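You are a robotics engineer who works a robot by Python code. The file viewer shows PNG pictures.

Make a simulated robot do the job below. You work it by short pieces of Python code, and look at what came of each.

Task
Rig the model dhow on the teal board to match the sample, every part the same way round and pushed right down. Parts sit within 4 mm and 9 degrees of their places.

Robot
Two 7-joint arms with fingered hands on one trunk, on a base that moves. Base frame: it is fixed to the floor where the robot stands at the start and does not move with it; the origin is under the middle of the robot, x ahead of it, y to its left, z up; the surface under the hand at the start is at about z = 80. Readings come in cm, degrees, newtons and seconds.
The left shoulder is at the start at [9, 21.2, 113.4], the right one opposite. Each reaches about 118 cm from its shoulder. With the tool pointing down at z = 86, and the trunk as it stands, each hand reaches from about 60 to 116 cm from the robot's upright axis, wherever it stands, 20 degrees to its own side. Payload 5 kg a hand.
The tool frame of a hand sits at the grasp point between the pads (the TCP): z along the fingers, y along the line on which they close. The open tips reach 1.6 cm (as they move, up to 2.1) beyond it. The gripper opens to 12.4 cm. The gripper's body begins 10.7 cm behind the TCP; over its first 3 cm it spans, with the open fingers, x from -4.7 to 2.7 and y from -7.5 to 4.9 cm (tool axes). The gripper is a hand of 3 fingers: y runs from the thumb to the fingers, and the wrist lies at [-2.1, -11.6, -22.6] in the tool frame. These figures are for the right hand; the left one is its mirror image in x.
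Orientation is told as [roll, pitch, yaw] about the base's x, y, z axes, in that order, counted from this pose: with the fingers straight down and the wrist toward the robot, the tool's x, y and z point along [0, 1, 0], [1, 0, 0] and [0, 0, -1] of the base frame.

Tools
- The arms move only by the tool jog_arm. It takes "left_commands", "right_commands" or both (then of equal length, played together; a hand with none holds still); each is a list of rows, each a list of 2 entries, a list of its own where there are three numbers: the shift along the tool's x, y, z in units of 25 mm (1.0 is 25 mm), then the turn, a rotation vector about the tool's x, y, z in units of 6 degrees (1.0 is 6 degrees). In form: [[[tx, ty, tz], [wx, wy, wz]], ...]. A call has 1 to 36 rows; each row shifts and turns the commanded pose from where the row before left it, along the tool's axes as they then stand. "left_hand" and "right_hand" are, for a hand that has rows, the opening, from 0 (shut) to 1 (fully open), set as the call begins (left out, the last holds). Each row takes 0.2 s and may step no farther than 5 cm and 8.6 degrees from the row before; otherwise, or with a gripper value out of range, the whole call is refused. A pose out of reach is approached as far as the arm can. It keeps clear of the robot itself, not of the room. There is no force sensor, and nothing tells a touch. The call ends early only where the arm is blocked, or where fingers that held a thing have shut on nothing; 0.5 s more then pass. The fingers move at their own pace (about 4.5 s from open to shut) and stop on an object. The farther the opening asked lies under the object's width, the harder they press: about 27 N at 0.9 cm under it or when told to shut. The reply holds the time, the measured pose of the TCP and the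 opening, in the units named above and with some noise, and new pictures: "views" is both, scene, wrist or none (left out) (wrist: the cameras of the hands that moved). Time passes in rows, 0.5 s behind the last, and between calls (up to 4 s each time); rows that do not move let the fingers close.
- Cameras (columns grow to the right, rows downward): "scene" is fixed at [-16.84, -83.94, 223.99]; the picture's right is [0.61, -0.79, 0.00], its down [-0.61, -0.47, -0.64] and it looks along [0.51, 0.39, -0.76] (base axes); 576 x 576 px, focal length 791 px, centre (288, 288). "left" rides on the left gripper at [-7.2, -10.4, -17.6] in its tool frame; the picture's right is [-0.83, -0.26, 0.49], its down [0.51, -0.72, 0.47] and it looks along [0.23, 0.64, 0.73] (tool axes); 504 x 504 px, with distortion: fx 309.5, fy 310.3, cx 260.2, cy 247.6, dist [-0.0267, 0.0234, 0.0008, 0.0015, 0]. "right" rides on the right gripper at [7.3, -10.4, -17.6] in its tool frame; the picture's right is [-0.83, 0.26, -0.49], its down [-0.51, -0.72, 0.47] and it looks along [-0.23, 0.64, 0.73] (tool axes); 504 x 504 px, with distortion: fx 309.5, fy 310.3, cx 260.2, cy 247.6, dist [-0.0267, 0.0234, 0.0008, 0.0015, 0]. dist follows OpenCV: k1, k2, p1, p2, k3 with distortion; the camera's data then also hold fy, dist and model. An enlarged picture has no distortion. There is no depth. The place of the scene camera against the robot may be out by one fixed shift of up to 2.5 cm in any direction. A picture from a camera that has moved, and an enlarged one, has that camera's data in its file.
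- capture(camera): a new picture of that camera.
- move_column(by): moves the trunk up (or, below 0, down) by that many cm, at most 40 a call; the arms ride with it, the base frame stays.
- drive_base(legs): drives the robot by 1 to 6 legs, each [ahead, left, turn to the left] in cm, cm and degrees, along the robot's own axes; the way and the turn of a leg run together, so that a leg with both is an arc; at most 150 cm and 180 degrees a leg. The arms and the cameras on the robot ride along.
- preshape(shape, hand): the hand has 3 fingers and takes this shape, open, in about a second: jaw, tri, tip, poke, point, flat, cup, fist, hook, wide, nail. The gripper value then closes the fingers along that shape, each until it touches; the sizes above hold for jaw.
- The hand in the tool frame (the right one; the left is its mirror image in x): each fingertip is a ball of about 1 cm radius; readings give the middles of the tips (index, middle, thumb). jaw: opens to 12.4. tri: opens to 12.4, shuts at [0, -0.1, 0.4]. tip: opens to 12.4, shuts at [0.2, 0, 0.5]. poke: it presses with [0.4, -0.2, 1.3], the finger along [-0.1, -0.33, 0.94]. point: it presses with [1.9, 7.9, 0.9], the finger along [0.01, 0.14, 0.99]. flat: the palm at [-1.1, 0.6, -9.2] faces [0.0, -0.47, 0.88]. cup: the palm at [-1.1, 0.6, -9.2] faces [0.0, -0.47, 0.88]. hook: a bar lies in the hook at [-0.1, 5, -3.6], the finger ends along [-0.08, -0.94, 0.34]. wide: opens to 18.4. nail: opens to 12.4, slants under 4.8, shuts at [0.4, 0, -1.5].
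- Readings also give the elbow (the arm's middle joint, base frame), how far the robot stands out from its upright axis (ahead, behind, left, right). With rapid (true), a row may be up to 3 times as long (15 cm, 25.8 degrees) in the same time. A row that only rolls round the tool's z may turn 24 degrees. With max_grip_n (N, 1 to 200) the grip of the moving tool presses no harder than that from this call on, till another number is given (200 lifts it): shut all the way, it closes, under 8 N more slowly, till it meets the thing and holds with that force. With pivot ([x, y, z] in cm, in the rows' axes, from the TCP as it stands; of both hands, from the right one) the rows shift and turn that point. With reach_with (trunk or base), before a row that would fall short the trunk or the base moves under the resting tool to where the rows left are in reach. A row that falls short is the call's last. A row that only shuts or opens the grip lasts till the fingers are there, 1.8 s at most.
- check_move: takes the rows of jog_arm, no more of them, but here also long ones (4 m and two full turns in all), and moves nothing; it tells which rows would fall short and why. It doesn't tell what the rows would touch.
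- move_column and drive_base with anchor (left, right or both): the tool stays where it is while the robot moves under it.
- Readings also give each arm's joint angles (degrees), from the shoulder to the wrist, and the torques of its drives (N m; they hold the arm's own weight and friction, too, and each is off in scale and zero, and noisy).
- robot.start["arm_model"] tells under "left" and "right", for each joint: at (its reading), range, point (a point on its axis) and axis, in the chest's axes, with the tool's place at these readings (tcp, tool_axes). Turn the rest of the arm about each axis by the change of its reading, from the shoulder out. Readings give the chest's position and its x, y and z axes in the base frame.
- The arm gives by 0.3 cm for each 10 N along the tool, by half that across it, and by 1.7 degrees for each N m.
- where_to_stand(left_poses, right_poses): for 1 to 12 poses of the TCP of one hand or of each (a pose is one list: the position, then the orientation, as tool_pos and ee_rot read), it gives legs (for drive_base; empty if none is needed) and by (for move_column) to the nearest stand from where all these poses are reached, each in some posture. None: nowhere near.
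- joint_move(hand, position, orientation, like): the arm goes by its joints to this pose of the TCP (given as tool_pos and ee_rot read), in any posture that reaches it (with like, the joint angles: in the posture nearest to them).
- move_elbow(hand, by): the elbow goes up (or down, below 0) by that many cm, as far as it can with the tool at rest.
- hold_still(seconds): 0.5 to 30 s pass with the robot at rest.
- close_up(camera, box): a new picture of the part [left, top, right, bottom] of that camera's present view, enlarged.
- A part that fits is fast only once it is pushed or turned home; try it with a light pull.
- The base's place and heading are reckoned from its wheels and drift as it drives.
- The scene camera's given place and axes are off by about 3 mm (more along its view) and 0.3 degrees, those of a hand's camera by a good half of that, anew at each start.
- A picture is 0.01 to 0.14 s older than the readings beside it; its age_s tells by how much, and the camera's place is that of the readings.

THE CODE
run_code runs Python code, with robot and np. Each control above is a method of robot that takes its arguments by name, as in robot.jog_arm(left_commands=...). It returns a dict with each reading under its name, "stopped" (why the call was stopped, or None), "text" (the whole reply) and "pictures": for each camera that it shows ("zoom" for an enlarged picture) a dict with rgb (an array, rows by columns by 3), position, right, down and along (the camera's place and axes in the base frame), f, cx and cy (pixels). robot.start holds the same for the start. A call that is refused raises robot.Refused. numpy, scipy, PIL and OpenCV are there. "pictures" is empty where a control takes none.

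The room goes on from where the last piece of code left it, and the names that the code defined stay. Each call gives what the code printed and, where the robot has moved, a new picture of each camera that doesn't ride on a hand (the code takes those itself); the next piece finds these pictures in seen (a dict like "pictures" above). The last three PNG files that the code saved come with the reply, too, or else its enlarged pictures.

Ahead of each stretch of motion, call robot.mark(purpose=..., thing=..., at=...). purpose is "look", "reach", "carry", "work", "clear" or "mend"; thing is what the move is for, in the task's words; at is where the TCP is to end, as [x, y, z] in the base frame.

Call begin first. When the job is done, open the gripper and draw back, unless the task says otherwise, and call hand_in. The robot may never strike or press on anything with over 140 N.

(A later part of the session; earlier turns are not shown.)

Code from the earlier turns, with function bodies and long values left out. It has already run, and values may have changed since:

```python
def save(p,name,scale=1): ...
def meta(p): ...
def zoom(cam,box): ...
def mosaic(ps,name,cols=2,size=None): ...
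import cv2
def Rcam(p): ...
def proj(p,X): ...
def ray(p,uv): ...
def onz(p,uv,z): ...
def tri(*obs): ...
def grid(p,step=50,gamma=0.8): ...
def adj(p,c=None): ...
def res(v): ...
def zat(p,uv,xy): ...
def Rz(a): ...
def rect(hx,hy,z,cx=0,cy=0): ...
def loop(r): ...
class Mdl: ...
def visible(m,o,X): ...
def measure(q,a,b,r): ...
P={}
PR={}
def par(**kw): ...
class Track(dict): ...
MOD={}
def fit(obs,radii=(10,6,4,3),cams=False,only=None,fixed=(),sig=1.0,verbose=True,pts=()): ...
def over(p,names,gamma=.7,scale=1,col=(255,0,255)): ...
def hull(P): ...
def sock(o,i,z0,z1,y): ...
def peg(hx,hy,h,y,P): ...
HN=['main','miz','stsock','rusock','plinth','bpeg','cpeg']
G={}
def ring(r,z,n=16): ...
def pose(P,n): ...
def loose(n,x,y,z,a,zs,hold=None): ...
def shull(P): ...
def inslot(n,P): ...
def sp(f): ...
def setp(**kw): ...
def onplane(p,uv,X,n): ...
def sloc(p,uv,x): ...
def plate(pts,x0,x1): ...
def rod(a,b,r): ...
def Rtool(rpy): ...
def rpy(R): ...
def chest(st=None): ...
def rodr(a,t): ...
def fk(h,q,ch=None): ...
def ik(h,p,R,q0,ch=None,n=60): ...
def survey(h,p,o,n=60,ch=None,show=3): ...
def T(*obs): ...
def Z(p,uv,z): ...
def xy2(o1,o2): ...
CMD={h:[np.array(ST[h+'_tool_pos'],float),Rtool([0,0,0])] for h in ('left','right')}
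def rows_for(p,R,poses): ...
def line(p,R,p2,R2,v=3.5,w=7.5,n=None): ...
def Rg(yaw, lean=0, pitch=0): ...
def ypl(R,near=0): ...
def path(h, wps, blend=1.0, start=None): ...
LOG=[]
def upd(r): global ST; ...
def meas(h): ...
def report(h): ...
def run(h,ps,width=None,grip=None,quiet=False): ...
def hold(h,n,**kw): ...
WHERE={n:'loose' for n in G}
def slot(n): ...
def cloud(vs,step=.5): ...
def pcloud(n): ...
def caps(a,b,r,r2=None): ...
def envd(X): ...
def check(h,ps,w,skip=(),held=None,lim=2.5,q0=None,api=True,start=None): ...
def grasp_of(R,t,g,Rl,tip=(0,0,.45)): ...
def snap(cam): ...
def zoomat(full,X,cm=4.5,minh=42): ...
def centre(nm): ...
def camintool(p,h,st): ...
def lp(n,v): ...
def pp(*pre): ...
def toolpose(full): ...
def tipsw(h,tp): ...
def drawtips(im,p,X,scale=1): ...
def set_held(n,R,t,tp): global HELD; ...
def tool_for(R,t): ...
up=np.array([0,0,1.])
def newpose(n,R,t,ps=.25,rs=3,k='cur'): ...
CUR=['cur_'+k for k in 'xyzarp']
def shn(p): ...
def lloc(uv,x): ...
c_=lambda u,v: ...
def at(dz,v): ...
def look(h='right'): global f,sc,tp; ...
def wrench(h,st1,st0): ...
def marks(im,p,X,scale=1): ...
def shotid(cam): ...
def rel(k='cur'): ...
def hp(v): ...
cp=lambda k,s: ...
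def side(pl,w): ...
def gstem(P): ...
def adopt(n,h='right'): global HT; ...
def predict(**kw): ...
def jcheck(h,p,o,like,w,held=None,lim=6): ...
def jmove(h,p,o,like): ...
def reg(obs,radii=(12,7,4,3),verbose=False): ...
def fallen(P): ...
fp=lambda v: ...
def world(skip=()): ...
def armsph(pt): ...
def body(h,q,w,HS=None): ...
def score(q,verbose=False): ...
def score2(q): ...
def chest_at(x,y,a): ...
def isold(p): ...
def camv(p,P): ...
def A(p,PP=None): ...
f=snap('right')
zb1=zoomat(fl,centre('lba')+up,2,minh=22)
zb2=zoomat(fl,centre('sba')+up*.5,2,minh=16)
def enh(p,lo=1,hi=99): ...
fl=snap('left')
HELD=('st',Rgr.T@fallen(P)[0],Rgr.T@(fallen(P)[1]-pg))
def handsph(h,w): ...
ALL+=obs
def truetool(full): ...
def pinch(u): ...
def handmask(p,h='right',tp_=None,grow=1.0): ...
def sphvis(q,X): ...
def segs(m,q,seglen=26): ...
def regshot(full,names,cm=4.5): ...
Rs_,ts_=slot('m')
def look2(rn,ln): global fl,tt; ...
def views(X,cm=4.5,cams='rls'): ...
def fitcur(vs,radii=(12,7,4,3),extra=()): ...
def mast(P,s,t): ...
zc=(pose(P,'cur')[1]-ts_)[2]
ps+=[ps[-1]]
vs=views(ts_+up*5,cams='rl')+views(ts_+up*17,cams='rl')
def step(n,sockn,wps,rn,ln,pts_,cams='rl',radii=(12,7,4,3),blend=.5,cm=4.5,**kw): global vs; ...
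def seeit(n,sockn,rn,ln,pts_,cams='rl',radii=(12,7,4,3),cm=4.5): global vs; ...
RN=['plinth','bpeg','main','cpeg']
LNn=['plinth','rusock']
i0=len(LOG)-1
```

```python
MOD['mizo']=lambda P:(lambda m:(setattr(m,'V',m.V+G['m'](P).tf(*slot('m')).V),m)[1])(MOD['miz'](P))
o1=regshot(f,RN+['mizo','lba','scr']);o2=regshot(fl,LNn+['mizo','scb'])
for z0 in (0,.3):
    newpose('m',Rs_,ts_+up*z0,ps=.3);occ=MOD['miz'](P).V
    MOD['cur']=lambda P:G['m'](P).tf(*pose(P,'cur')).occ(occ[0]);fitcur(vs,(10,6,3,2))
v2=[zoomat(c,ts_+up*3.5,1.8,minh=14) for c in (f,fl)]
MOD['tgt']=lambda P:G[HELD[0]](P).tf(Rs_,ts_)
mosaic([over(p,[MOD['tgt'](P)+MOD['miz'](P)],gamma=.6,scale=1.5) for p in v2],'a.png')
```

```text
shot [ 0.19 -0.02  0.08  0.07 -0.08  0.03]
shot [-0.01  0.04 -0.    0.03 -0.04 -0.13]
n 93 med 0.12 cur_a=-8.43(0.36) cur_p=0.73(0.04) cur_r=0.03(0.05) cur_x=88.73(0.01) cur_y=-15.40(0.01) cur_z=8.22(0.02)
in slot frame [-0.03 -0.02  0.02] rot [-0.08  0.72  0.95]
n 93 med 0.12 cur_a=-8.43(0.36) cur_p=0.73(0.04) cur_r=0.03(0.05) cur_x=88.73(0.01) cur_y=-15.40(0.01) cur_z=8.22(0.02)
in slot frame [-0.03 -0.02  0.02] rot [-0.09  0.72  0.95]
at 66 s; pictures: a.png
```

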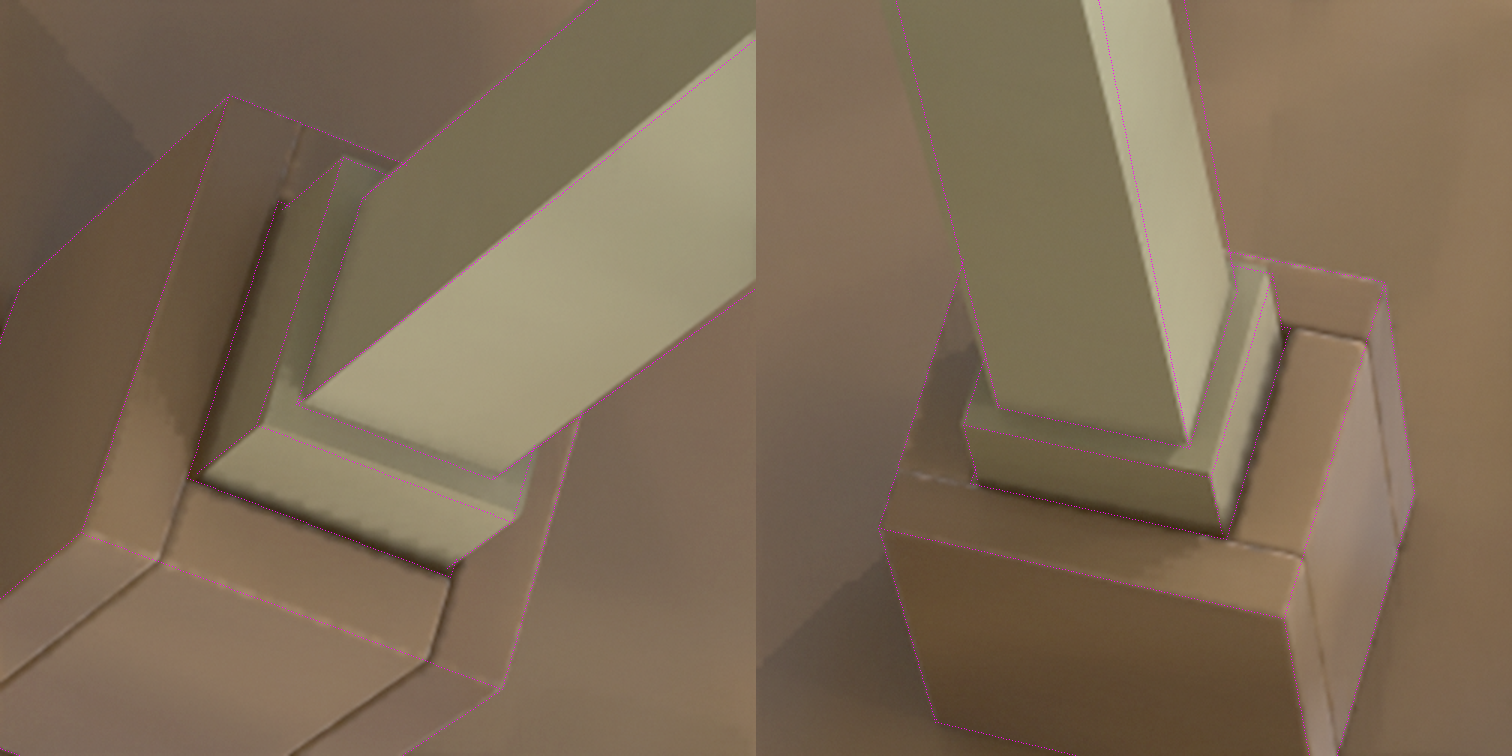

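```python
robot.mark(purpose='work',thing='short mast',at=at(.35,1)[0].tolist())
ps=path('right',[at(.35,.4)],blend=.5);ps+=[ps[-1]];run('right',ps)
RN2=RN+['mizo','lba','scr'];LN2=LNn+['mizo','scb']
seeit('m','miz',RN2,LN2,[[0,0,3.5],[0,0,16]]);print('F',wrench('right',LOG[-1],LOG[i0]))
```

```text
t=67.0 stop=None pos [ 88.98 -15.33 105.42] err [0.29 0.13 0.08] rot err [ 0.04 -0.31  0.  ] w 0.44 
   q [128.1, 17.2, -79.7, 80.8, 52.1, -90.8, 73.0] elbow [53.45, -51.56, 117.51] chest [5.39, -19.67, 114.68] 
   tips [[0.3, 1.19, 0.48], [-1.32, -0.3, -7.06], [0.07, -1.28, 0.3]] tq [33.35, -0.83, 10.31, -0.16, -1.22, 1.07, 0.06]
tool - cmd [ 0.16 -0.06  0.06] [-0.   -0.24 -0.19]
shot [ 0.06 -0.05  0.02 -0.07  0.1  -0.01]
true - cmd [ 0.24 -0.06  0.09] [ 0.09 -0.26 -0.11]
shot [ 0.01 -0.08  0.05  0.02 -0.03 -0.04]
expected in slot frame [0.24 0.08 0.3 ] rot [ 0.04 -0.39 -0.06]
n 96 med 0.13 cur_a=-8.47(0.35) cur_p=0.94(0.04) cur_r=-0.02(0.05) cur_x=88.73(0.01) cur_y=-15.41(0.01) cur_z=8.46(0.02)
in slot frame [-0.02 -0.03  0.26] rot [-0.16  0.93  0.91]
F [-0.42  0.07 -0.  ]
at 67 s; pictures: scene, a.png
```

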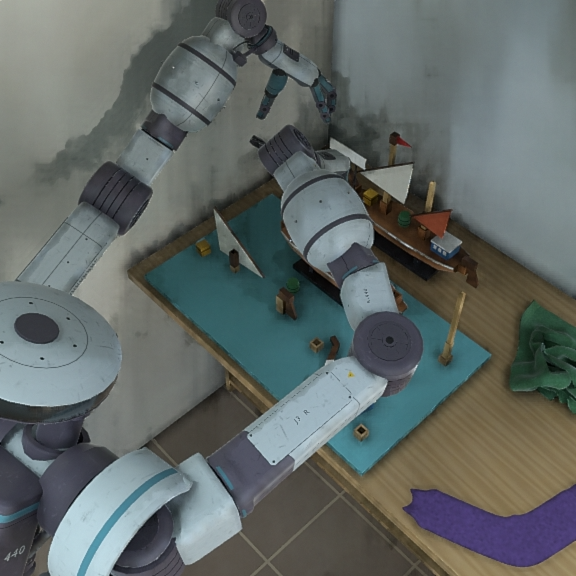

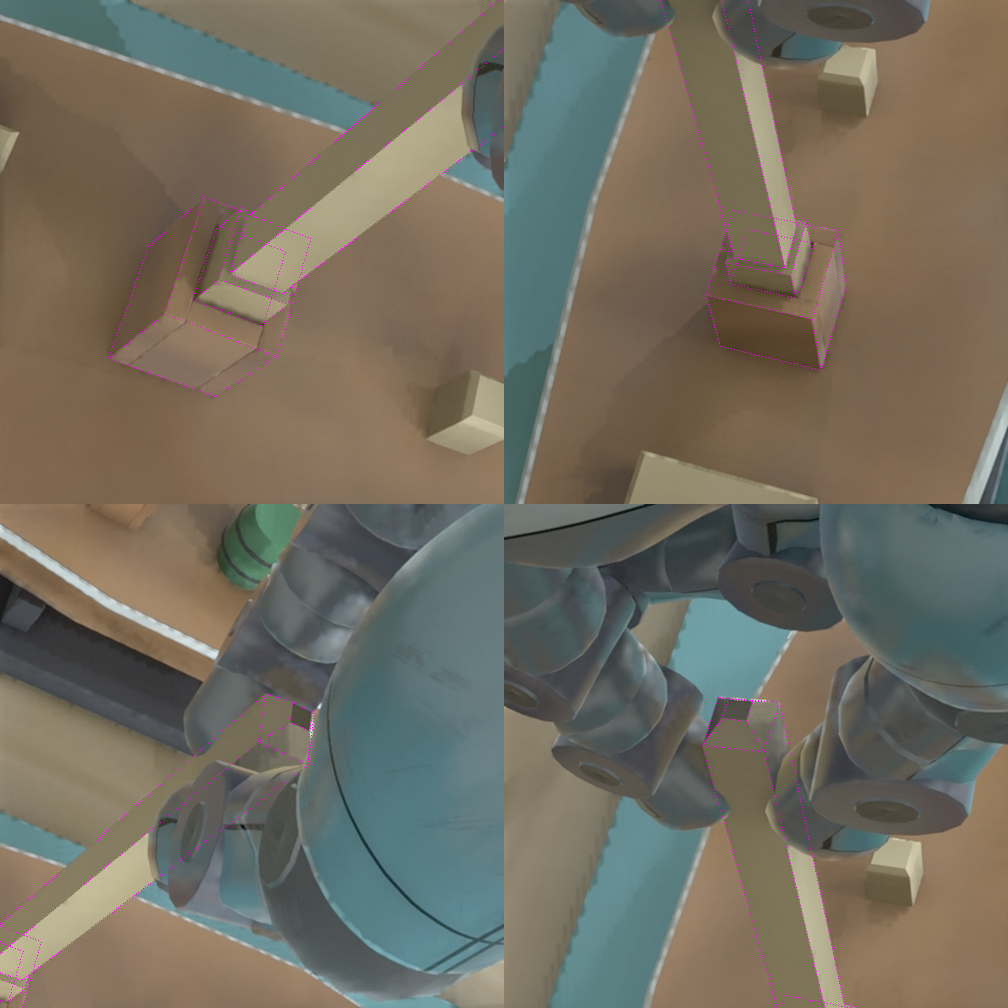

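```python
ps=path('right',[at(-.7,.4)],blend=.5);ps+=[ps[-1]]+path('right',[at(-.1,.6)],blend=0,start=ps[-1])
robot.mark(purpose='work',thing='short mast',at=ps[-1][0].tolist());run('right',ps)
robot.mark(purpose='clear',thing='short mast',at=(CMD['right'][0]+up*6).tolist())
hold('right',1,width=4.4)
WHERE['m']='set'
Rc,tc=Rz(P['lcr_a']),pose(P,'lcr')[1]
PT2=pinch([.07,1,.035])
pg,Rgr=grasp_of(Rc,tc,[0,0,1.6],Rg(90,22)@PT2,tip=(.03,-.1,.42));print(pg,ypl(Rgr))
p0,R0_=CMD['right'];pre=pg-Rgr[:,2]*5
ps=path('right',[(p0+up*6,None,1.6),([78,-15,110],(15,5,0),3),([68,-4,101],(62,20,-2),3.3),(pre+[-4,-2,6],Rgr,3),(pre,Rgr,2)],blend=2);ps+=[ps[-1]]
check('right',ps+path('right',[(pg,Rgr,1)],start=ps[-1]),4.4,lim=5)
```

```text
t=68.5 stop=None pos [ 89.05 -15.39 105.2 ] err [0.36 0.07 0.31] rot err [ 0.12 -0.43 -0.19] w 0.44 
   q [127.7, 17.3, -79.5, 80.9, 51.7, -90.7, 73.0] elbow [53.38, -51.96, 117.03] chest [5.38, -19.67, 114.68] 
   tips [[0.3, 1.19, 0.48], [-1.32, -0.3, -7.06], [0.07, -1.28, 0.3]] tq [30.98, -1.2, 9.33, 0.29, -0.84, 0.7, -0.09]
t=70.2 stop=None pos [ 89.08 -15.38 104.93] err [0.39 0.08 0.04] rot err [ 0.16 -0.24 -0.09] w 4.24 
   q [127.6, 17.3, -79.6, 81.0, 51.6, -90.7, 73.1] elbow [53.38, -51.96, 117.03] chest [5.37, -19.68, 114.68] 
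   tips [[0.08, 3.21, 0.51], [-1.26, -0.41, -5.74], [-0.03, -3.33, 0.45]] tq [32.99, -1.22, 10.58, 0.38, -1.22, 0.99, -0.02]
[76.27 12.06 83.57] [71.09 21.91 -3.35]
33 rows; q end [114.   4. -88.  83.  51. -53.  11.] margin 22 elbow [ 54.25 -40.7  105.34] 
 near: {('index', 'm'): (1.68, 0), ('middle', 'm'): (0.86, 0), ('thumb', 'm'): (1.71, 1), ('cam', 'other arm'): (1.99, 20), ('palm', 'other arm'): (1.86, 20), ('wrist', 'other arm'): (-0.09, 21), ('arm', 'other arm'): (1.64, 21), ('index', 'cr'): (0.88, 30), ('middle', 'W'): (3.21, 32), ('thumb', 'W'): (1.92, 32), ('thumb', 'cr'): (0.71, 31), ('index', 'wall'): (4.85, 25), ('palm', 'W'): (2.65, 32), ('index', 'board'): (0.62, 32), ('thumb', 'board'): (0.43, 32), ('middle', 'cr'): (1.59, 32), ('middle', 'board'): (4.26, 32)}
  every row is in reach
at 70 s; pictures: scene
```

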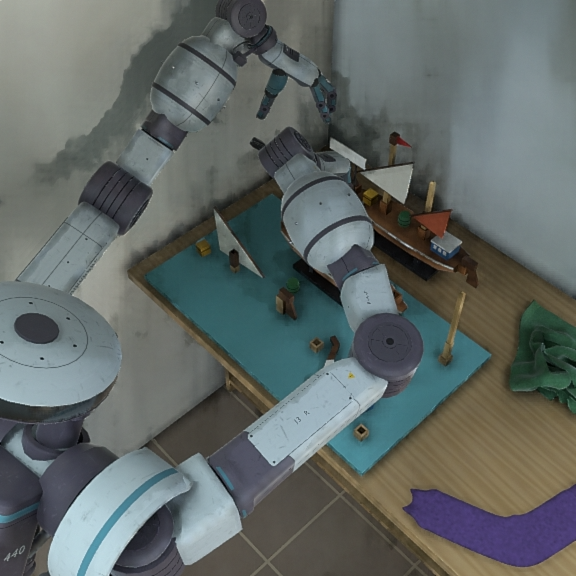

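```python
pre=pg-Rgr[:,2]*4.2
ps=path('right',[(p0+up*6,None,1.6),([80,-16,110],(10,4,-2),3),([69,-9,94],(62,20,-2),3.3),([70.5,7,89.5],Rgr,3),(pre+[-1.2,0,1],Rgr,2),(pre,Rgr,1.5)],blend=2);ps+=[ps[-1]]
check('right',ps+path('right',[(pg,Rgr,1)],start=ps[-1]),4.4,lim=7)
```

```text
33 rows; q end [114.   4. -89.  83.  51. -53.  11.] margin 22 elbow [ 54.29 -40.71 105.58] 
 near: {('index', 'm'): (1.68, 0), ('middle', 'm'): (0.87, 0), ('thumb', 'm'): (1.71, 1), ('cam', 'other arm'): (4.75, 3), ('thumb', 'ru'): (6.78, 14), ('index', 'W'): (4.54, 18), ('middle', 'W'): (3.21, 32), ('thumb', 'W'): (1.92, 32), ('index', 'cr'): (0.86, 30), ('wrist', 'other arm'): (2.34, 23), ('index', 'board'): (0.62, 32), ('thumb', 'board'): (0.43, 32), ('palm', 'W'): (2.65, 32), ('palm', 'other arm'): (4.54, 23), ('arm', 'other arm'): (4.08, 23), ('thumb', 'cr'): (0.71, 31), ('thumb', 'holders'): (5.04, 32), ('index', 'wall'): (4.86, 25), ('middle', 'cr'): (1.59, 32), ('middle', 'wall'): (6.17, 25), ('palm', 'wall'): (6.02, 25), ('middle', 'board'): (4.26, 32)}
  every row is in reach
at 70 s; pictures: scene
```

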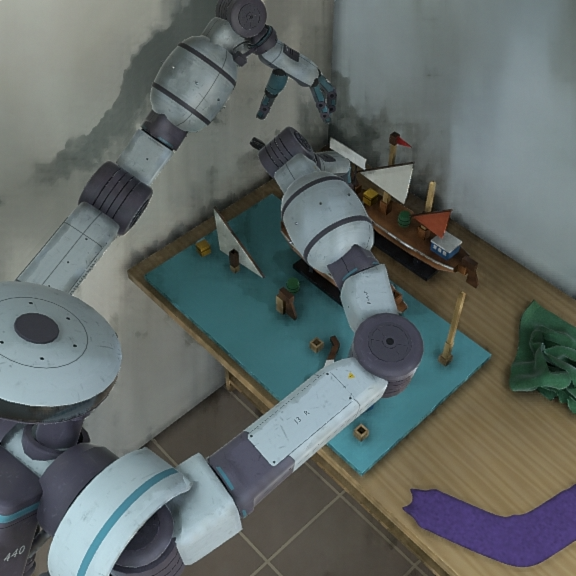

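```python
robot.mark(purpose='reach',thing='yellow crate',at=pg.tolist())
run('right',ps)
look();obs=regshot(f,['lcr','lW']);tt=truetool(f)
mosaic([over(f,[])]+[over(p,[n]) for n,p in obs],'a.png',cols=3)
```

```text
t=75.8 stop=None pos [75.07 12.33 87.35] err [ 0.36 -0.03 -0.11] rot err [-0.04  0.35 -0.17] w 4.27 
   q [116.4, 4.0, -86.9, 85.3, 53.5, -56.2, 11.7] elbow [54.43, -40.96, 107.52] chest [5.39, -19.68, 114.64] 
   tips [[0.08, 3.21, 0.51], [-1.34, -0.42, -5.64], [-0.03, -3.33, 0.45]] tq [30.12, -2.62, 12.13, 3.53, -0.79, 2.02, 0.09]
tool - cmd [ 0.41 -0.04  0.01] [-0.05  0.22 -0.19]
shot [ 0.    0.03 -0.04 -0.01  0.04  0.04]
true - cmd [ 0.38 -0.08  0.01] [-0.08  0.24 -0.14]
at 76 s; pictures: scene, a.png
```

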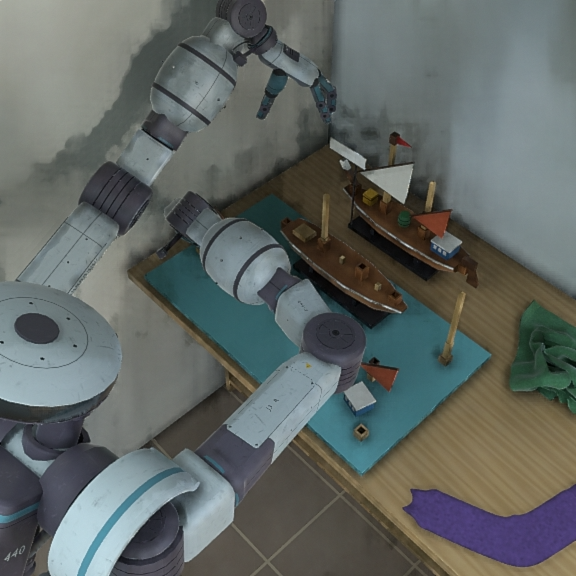

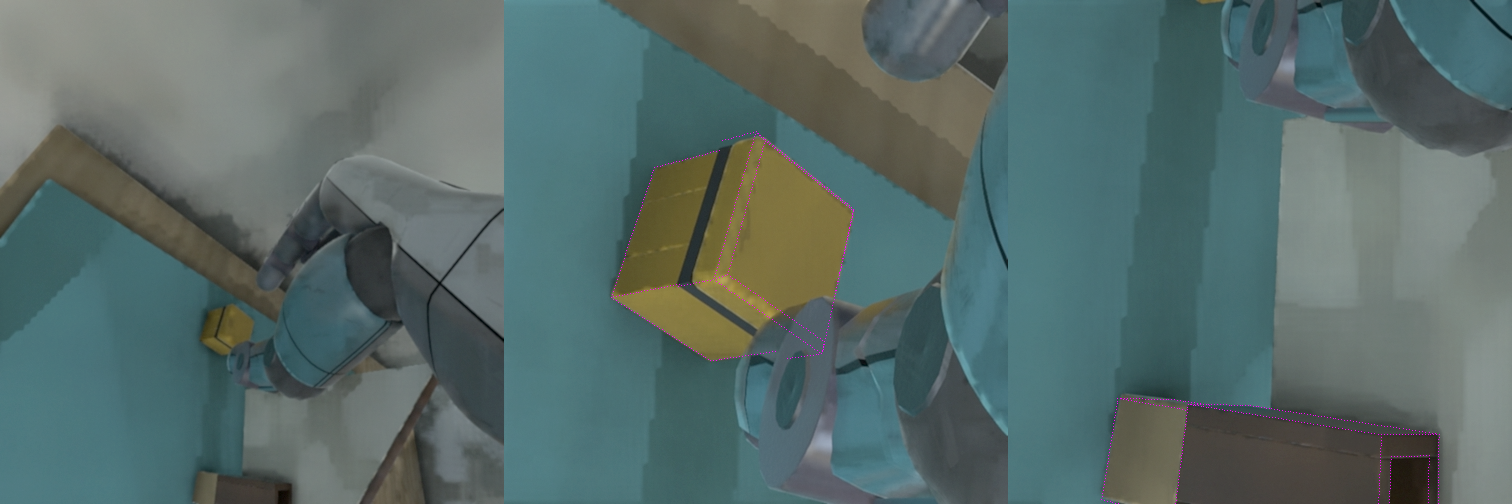

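```python
def rebase(k=.8):
    CMD['right'][0]=CMD['right'][0]+k*(tt[0]-CMD['right'][0])
rebase()
pg,Rgr=grasp_of(Rc,tc,[0,0,1.5],Rg(90,22)@PT2,tip=(.03,-.1,.42))
run('right',path('right',[(pg,Rgr,1.4)],blend=1.5),width=3.7)
hold('right',2,width=0,grip=10)
look();obs=regshot(f,['lW']);tt=truetool(f)
newpose('cr',Rc,tc,ps=.3,rs=4);PR['cur_z']=(0.02,.04);vs=views(tc+up*1.4,3.5,'r');fit([('cur',p) for p in vs],radii=(15,8,4,3),only=CUR)
R,t=pose(P,'cur');print((tipsw('right',tt)-t)@R)
mosaic([over(p,['cur'],scale=1.5) for p in vs],'a.png')
adopt('cr');Rs_,ts_=slot('cr');Rs_=Rs_@Rz(-90);p0,R0_=CMD['right'];ph,Rh=tool_for(Rs_,ts_+up*2.7);print(ypl(Rh))
ps=path('right',[(p0+[-1.2,0,2.2],None,1.2),([70.5,7,88.5],None,2.5),([70,-9,95],(55,22,-3),3.3),(ph+[-4,3,5],Rh,3.3),(ph+up*1.8,Rh,2),(ph,Rh,1)],blend=2);ps+=[ps[-1]]*2
check('right',ps,2.6,held=HELD,lim=4)
```

```text
t=77.2 stop=None pos [76.39 12.03 83.4 ] err [ 0.12 -0.03 -0.07] rot err [-0.05  0.03 -0.09] w 3.73 
   q [114.0, 3.9, -88.5, 83.0, 51.6, -53.1, 11.0] elbow [53.96, -40.61, 105.42] chest [5.38, -19.68, 114.63] 
   tips [[0.07, 2.71, 0.5], [-1.34, -0.42, -5.64], [0.02, -2.89, 0.37]] tq [30.41, -3.4, 11.47, 3.72, -0.76, 1.94, 0.02]
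t=78.9 stop=None pos [76.39 12.03 83.4 ] err [ 0.12 -0.03 -0.07] rot err [-0.05  0.03 -0.09] w 2.25 
   q [114.0, 3.9, -88.5, 83.1, 51.6, -53.1, 11.0] elbow [53.96, -40.61, 105.42] chest [5.38, -19.68, 114.63] 
   tips [[0.09, 1.92, 0.52], [-1.2, -0.49, -6.52], [-0.01, -2.21, 0.31]] tq [30.36, -3.73, 11.84, 3.09, -0.66, 1.84, 0.01]
tool - cmd [ 0.01 -0.02 -0.07] [ 0.03  0.05 -0.16]
shot [ 0.06  0.01 -0.06  0.01 -0.01  0.01]
true - cmd [ 0.01 -0.06  0.  ] [ 0.03  0.03 -0.17]
n 43 med 0.37 cur_a=-16.05(0.27) cur_p=0.79(0.26) cur_r=0.20(0.39) cur_x=76.29(0.03) cur_y=11.87(0.02) cur_z=0.04(0.02)
[[ 0.14  2.06  1.45]
 [-1.53 -0.68  8.29]
 [-0.06 -2.07  1.44]]
[-12.19  22.73  -3.42]
28 rows; q end [ 122.   28.  -85.   90.   43. -100.   61.] margin 10 elbow [ 51.01 -59.89 112.29] 
 near: {('index', 'board'): (0.74, 0), ('middle', 'W'): (3.3, 0), ('thumb', 'W'): (2.22, 0), ('thumb', 'board'): (0.66, 0), ('palm', 'W'): (2.74, 0), ('held', 'W'): (2.43, 0), ('held', 'board'): (0.3, 0), ('held', 'main'): (2.59, 22), ('index', 'main'): (3.14, 25), ('held', 'cpeg'): (0.85, 25), ('index', 'cpeg'): (2.12, 25), ('thumb', 'main'): (2.9, 27), ('thumb', 'cpeg'): (1.8, 27), ('held', 'stsock'): (2.64, 25), ('thumb', 'stsock'): (3.42, 25), ('held', 'hull'): (2.7, 25), ('index', 'stsock'): (3.54, 27), ('index', 'hull'): (3.13, 27), ('thumb', 'hull'): (3.04, 25)}
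  every row is in reach
at 79 s; pictures: scene, a.png
```

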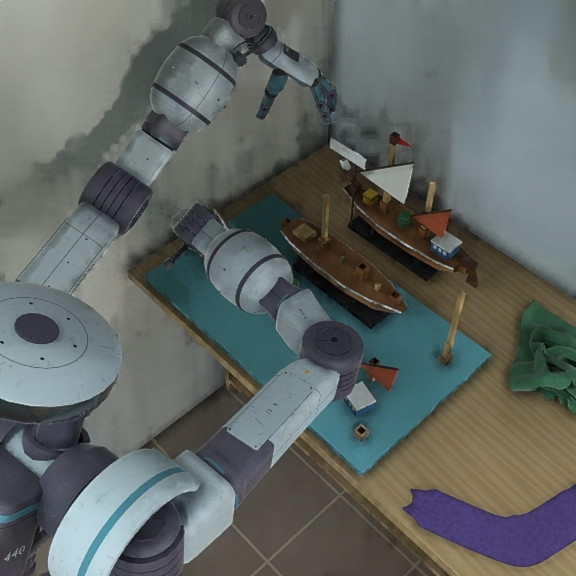

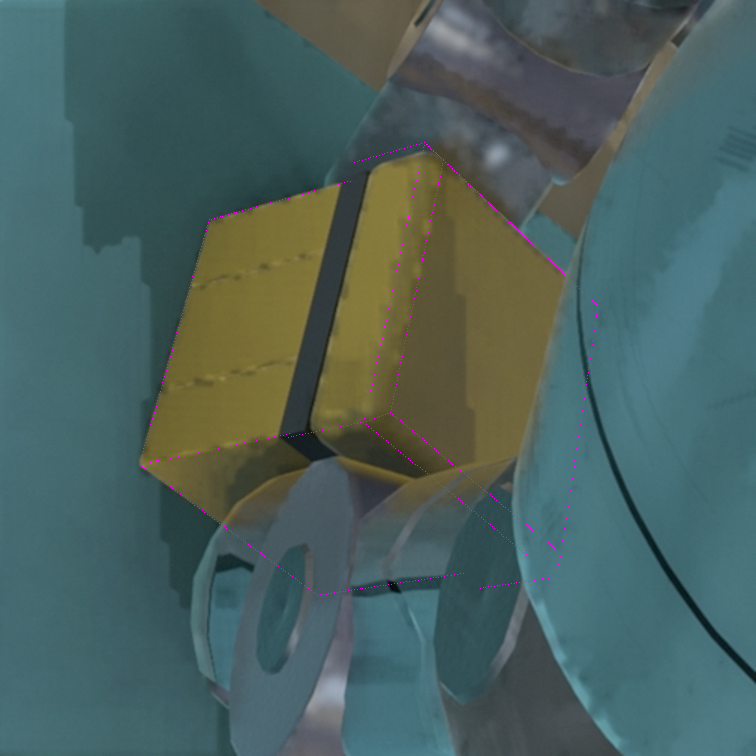

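```python
robot.mark(purpose='carry',thing='yellow crate',at=(ph-up*2.7).tolist())
run('right',ps)
def occluded(name,parts):
    def f_(P):
        m=MOD[name](P)
        for n in parts: m.V=m.V+G[n](P).tf(*slot(n)).V
        return m
    return f_
MOD['Mfoot']=lambda P:Mdl().box(P['lM_ho'],P['lM_ho'],0,2).box(P['ml'],P['ml'],2,P['M_s']).tf(*pose(P,'lM'))
RN=['main','bpeg','stsock','Mfoot'];LNn=['plinth','rusock','scb','mizo','Mfoot']
seeit('cr','cpeg',RN,LNn,[[0,0,.5]],cams='rls')
mosaic([over(f,HN+['Mfoot']),over(fl,HN+['Mfoot'])],'b.png',size=756)
```

```text
t=84.7 stop=None pos [ 85.91 -31.92  94.21] err [-0.26  0.16 -0.12] rot err [-0.08 -0.06 -0.31] w 2.25 
   q [122.1, 27.3, -85.3, 89.3, 42.8, -99.8, 61.5] elbow [50.94, -59.62, 112.09] chest [5.21, -19.73, 114.43] 
   tips [[0.09, 1.92, 0.52], [-1.18, -0.35, -7.07], [-0.01, -2.21, 0.31]] tq [31.86, -1.04, 10.94, 0.39, -1.35, 0.42, -0.02]
tool - cmd [-0.22  0.17 -0.02] [-0.09 -0.2  -0.26]
shot [ 0.11  0.02  0.11  0.07  0.07 -0.06]
true - cmd [-0.19  0.03 -0.02] [-0.01 -0.17 -0.33]
shot [ 0.02 -0.09  0.05  0.02 -0.02 -0.05]
expected in slot frame [-0.03 -0.13  2.68] rot [ 0.15 -0.02 -0.16]
n 69 med 0.26 cur_a=-99.83(0.27) cur_p=-0.30(0.23) cur_r=-1.26(0.19) cur_x=85.87(0.01) cur_y=-32.16(0.02) cur_z=10.87(0.01)
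in slot frame [ 0.02 -0.12  2.67] rot [ 0.5  -1.19 -0.46]
at 85 s; pictures: scene, a.png, b.png
```

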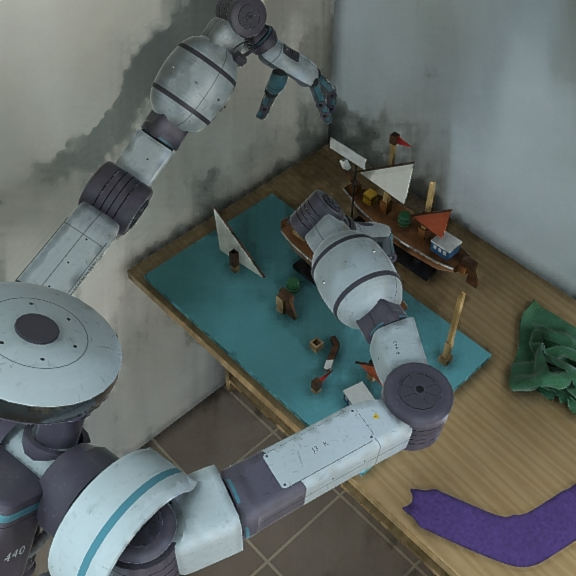

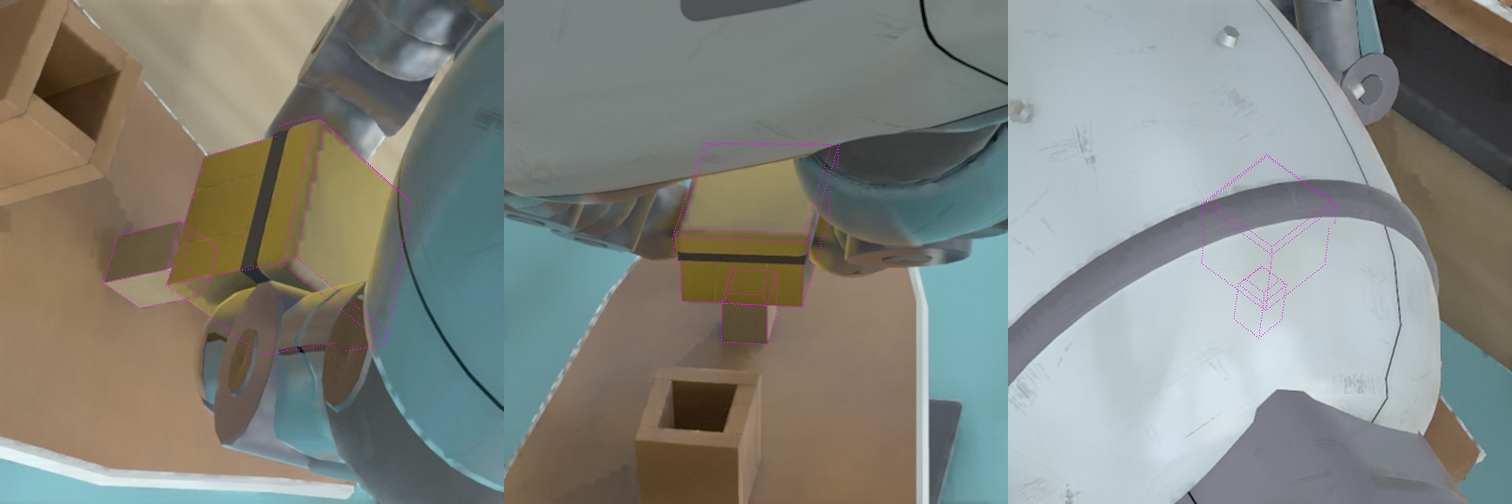

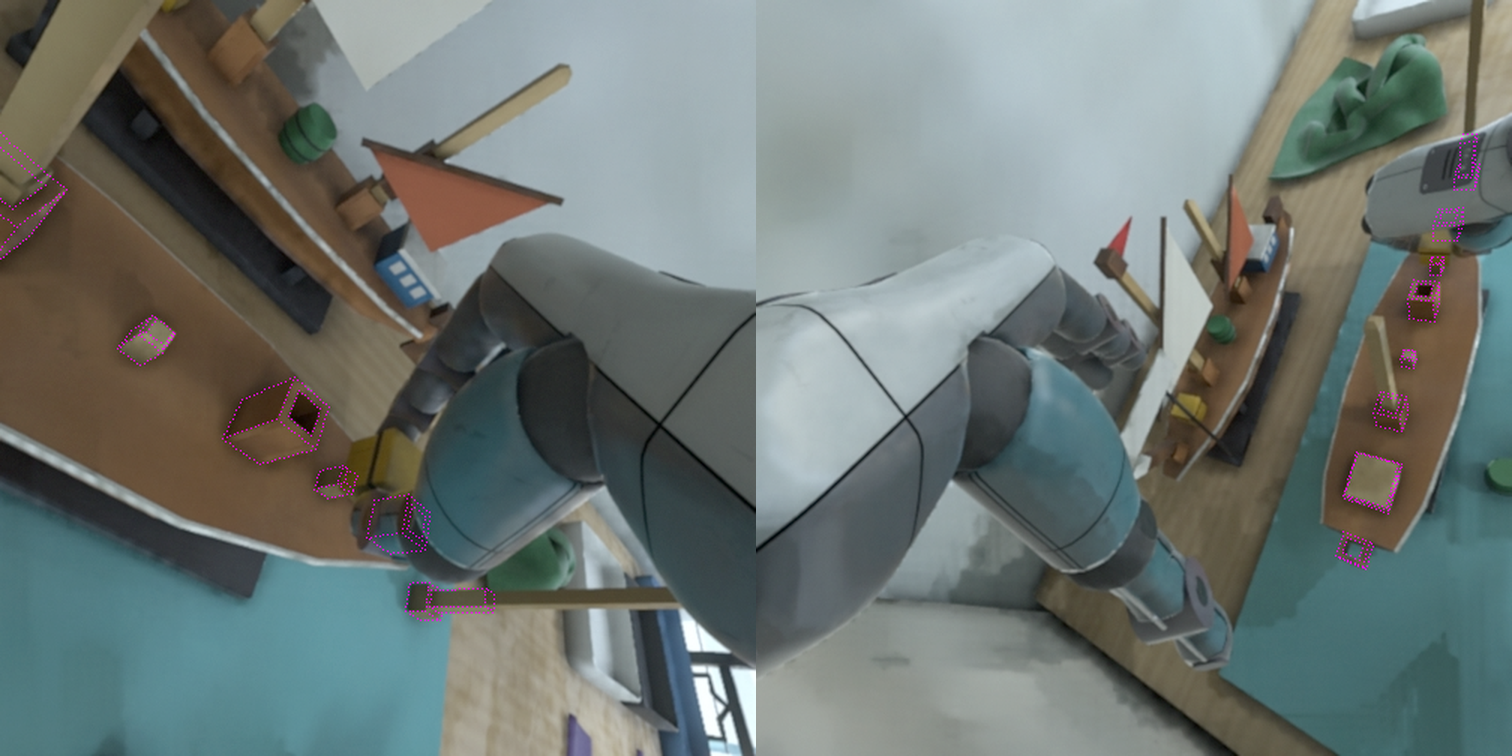

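```python
RN=['main','bpeg','sba'];LNn=['plinth','rusock','scb','mizo','main','bpeg']
step('cr','cpeg',[(1.95,.35)],RN,LNn,[[0,0,.5]])
```

```text
t=85.8 stop=None pos [ 86.14 -31.91  93.52] err [-0.16  0.21 -0.09] rot err [ 0.08  0.05 -0.3 ] w 2.25 
   q [121.3, 27.8, -84.7, 89.3, 43.1, -98.5, 61.4] elbow [50.64, -60.22, 111.74] chest [5.24, -19.73, 114.43] 
   tips [[0.09, 1.92, 0.52], [-1.18, -0.35, -7.07], [-0.01, -2.21, 0.31]] tq [31.41, -0.66, 11.22, 1.27, -1.28, 0.21, 0.01]
tool - cmd [-0.18  0.16  0.02] [ 0.15  0.01 -0.4 ]
shot [ 0.02  0.03  0.09 -0.03  0.08  0.09]
true - cmd [-0.15  0.1  -0.04] [ 0.17  0.09 -0.3 ]
shot [ 0.03 -0.08  0.05  0.02 -0.01 -0.04]
expected in slot frame [-0.08  0.02  1.93] rot [-0.27  0.14  0.03]
n 69 med 0.33 cur_a=-99.68(0.26) cur_p=0.03(0.26) cur_r=0.21(0.20) cur_x=86.00(0.01) cur_y=-32.04(0.02) cur_z=10.16(0.01)
in slot frame [-0.11 -0.    1.97] rot [-0.07  0.21 -0.3 ]
at 86 s; pictures: scene, a.png
```

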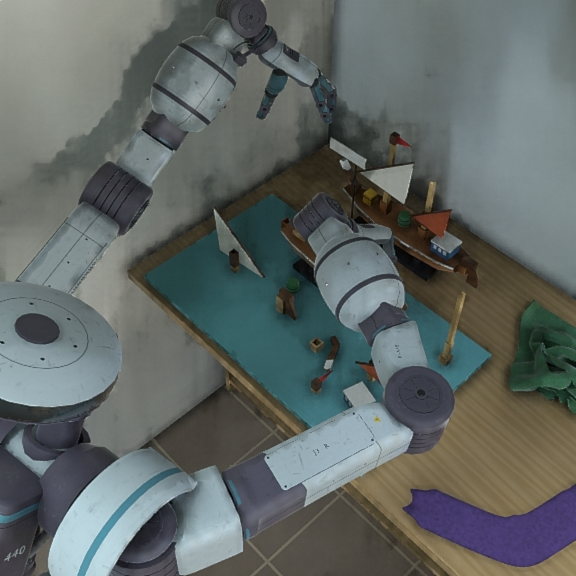

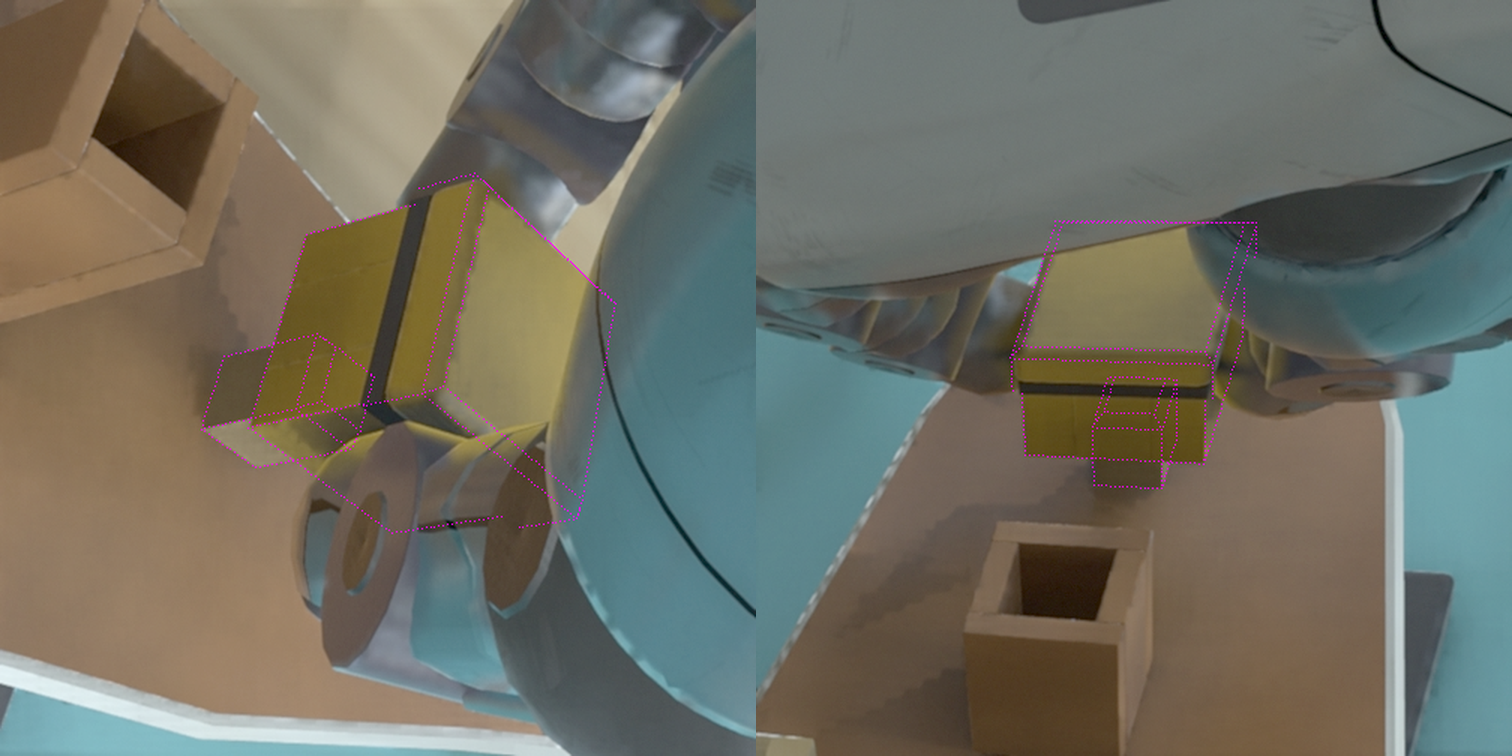

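```python
robot.mark(purpose='work',thing='yellow crate',at=(CMD['right'][0]-up*2).tolist())
step('cr','cpeg',[(1.85,.15),(1.2,.3)],RN,LNn,[[0,0,.5]])
```

```text
t=87.1 stop=None pos [ 86.07 -32.04  92.85] err [-0.22  0.18  0.01] rot err [ 0.39  0.06 -0.09] w 2.25 
   q [120.7, 28.1, -84.8, 89.7, 42.7, -97.9, 61.3] elbow [50.82, -60.58, 111.35] chest [5.22, -19.72, 114.43] 
   tips [[0.09, 1.92, 0.52], [-1.18, -0.35, -7.07], [-0.01, -2.21, 0.31]] tq [31.36, -0.84, 10.75, 0.93, -1.34, 0.34, -0.06]
tool - cmd [-0.4   0.19 -0.02] [ 0.38  0.07 -0.13]
shot [ 0.14 -0.11  0.2   0.01  0.02  0.01]
true - cmd [-0.18  0.03  0.  ] [ 0.39  0.09 -0.12]
shot [ 0.03 -0.08  0.06  0.03 -0.02 -0.04]
expected in slot frame [ 0.06 -0.03  1.24] rot [-0.04  0.21  0.18]
n 72 med 0.52 cur_a=-99.20(0.27) cur_p=-0.09(0.24) cur_r=1.09(0.21) cur_x=85.95(0.01) cur_y=-32.18(0.01) cur_z=9.44(0.01)
in slot frame [ 0.04 -0.03  1.24] rot [-0.09  1.09  0.18]
at 87 s; pictures: scene, a.png
```

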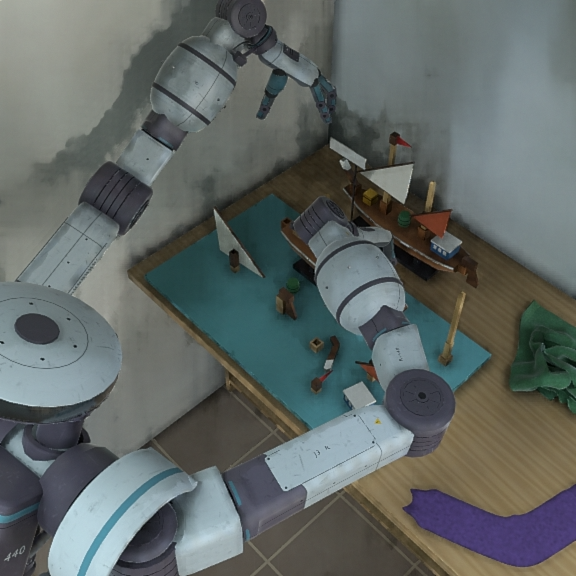

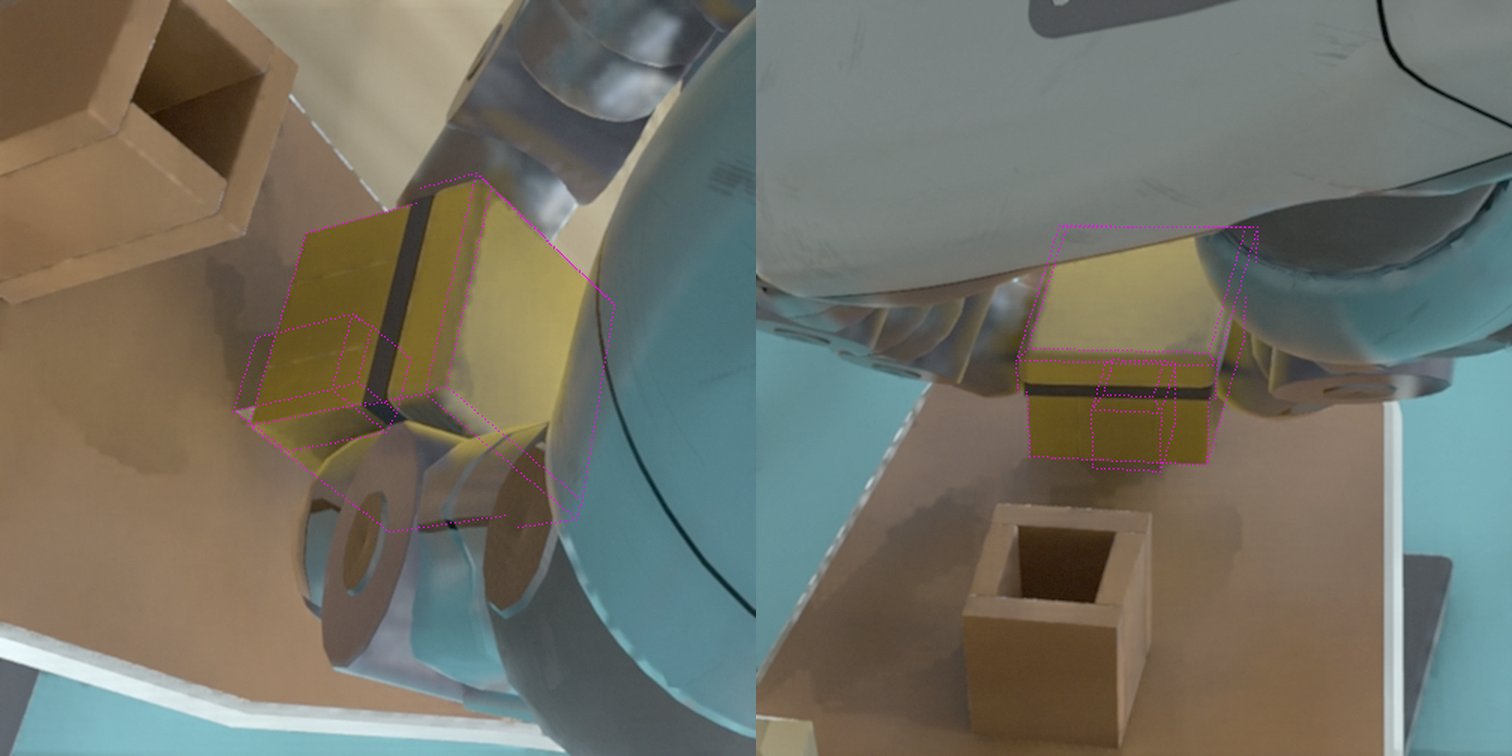

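```python
i0=len(LOG)-1
step('cr','cpeg',[(.1,.6),(-.55,.3)],RN,LNn,[[0,0,.5]]);print('F',wrench('right',LOG[-1],LOG[i0]))
def topview(p,c,zz,half=2,n=500,yaw=0):
    g=np.linspace(-half,half,n);U,V=np.meshgrid(g,g);X=np.c_[U.ravel(),-V.ravel(),np.zeros(n*n)]@Rz(yaw).T+[c[0],c[1],zz]
    uv=proj(A(p),X)-.5;return cv2.remap(p['rgb'],uv[:,0].reshape(n,n).astype(np.float32),uv[:,1].reshape(n,n).astype(np.float32),cv2.INTER_CUBIC)
cb_=pose(P,'lba')[1];Rs,ts=shull(P);cs_=Rs@[0,6,0]+ts
zb5=[p for n,p in ALL if n=='lba' and p.get('shot')==zb1['shot']][0]
ims=[topview(zb5,cb_,cb_[2]+3.2,yaw=P['ha']),topview(zb5,cb_,cb_[2]+2.25,yaw=P['ha']),topview(zb2,cs_,cs_[2]+3.2,yaw=P['sa']),topview(zb2,cs_,cs_[2]+2.25,yaw=P['sa'])]
mosaic([enh(dict(rgb=i)) for i in ims],'b.png')
```

```text
t=88.6 stop=None pos [ 86.22 -31.97  91.55] err [-0.1   0.18  0.5 ] rot err [-0.15 -0.   -0.09] w 2.25 
   q [120.0, 27.3, -85.6, 88.9, 41.3, -98.2, 61.3] elbow [50.94, -59.7, 110.8] chest [5.02, -19.7, 114.32] 
   tips [[0.16, 1.79, 0.49], [-1.18, -0.35, -7.07], [-0.1, -2.2, 0.35]] tq [28.89, 0.15, 7.81, 1.09, -0.75, 0.72, -0.07]
tool - cmd [-0.13  0.05  0.56] [-0.22  0.   -0.16]
shot [-0.03 -0.01  0.01 -0.    0.13  0.07]
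true - cmd [-0.12  0.09  0.5 ] [-0.16  0.11 -0.08]
shot [-0.03  0.   -0.15  0.01  0.02 -0.03]
expected in slot frame [-0.04  0.05 -0.05] rot [ 0.07 -0.54  0.04]
n 62 med 0.48 cur_a=-98.59(0.34) cur_p=-0.50(0.36) cur_r=-0.12(0.24) cur_x=86.01(0.02) cur_y=-32.16(0.02) cur_z=8.24(0.02)
in slot frame [0.01 0.03 0.04] rot [ 0.52 -0.04  0.79]
F [-0.89  0.2   4.41]
at 89 s; pictures: scene, a.png, b.png
```

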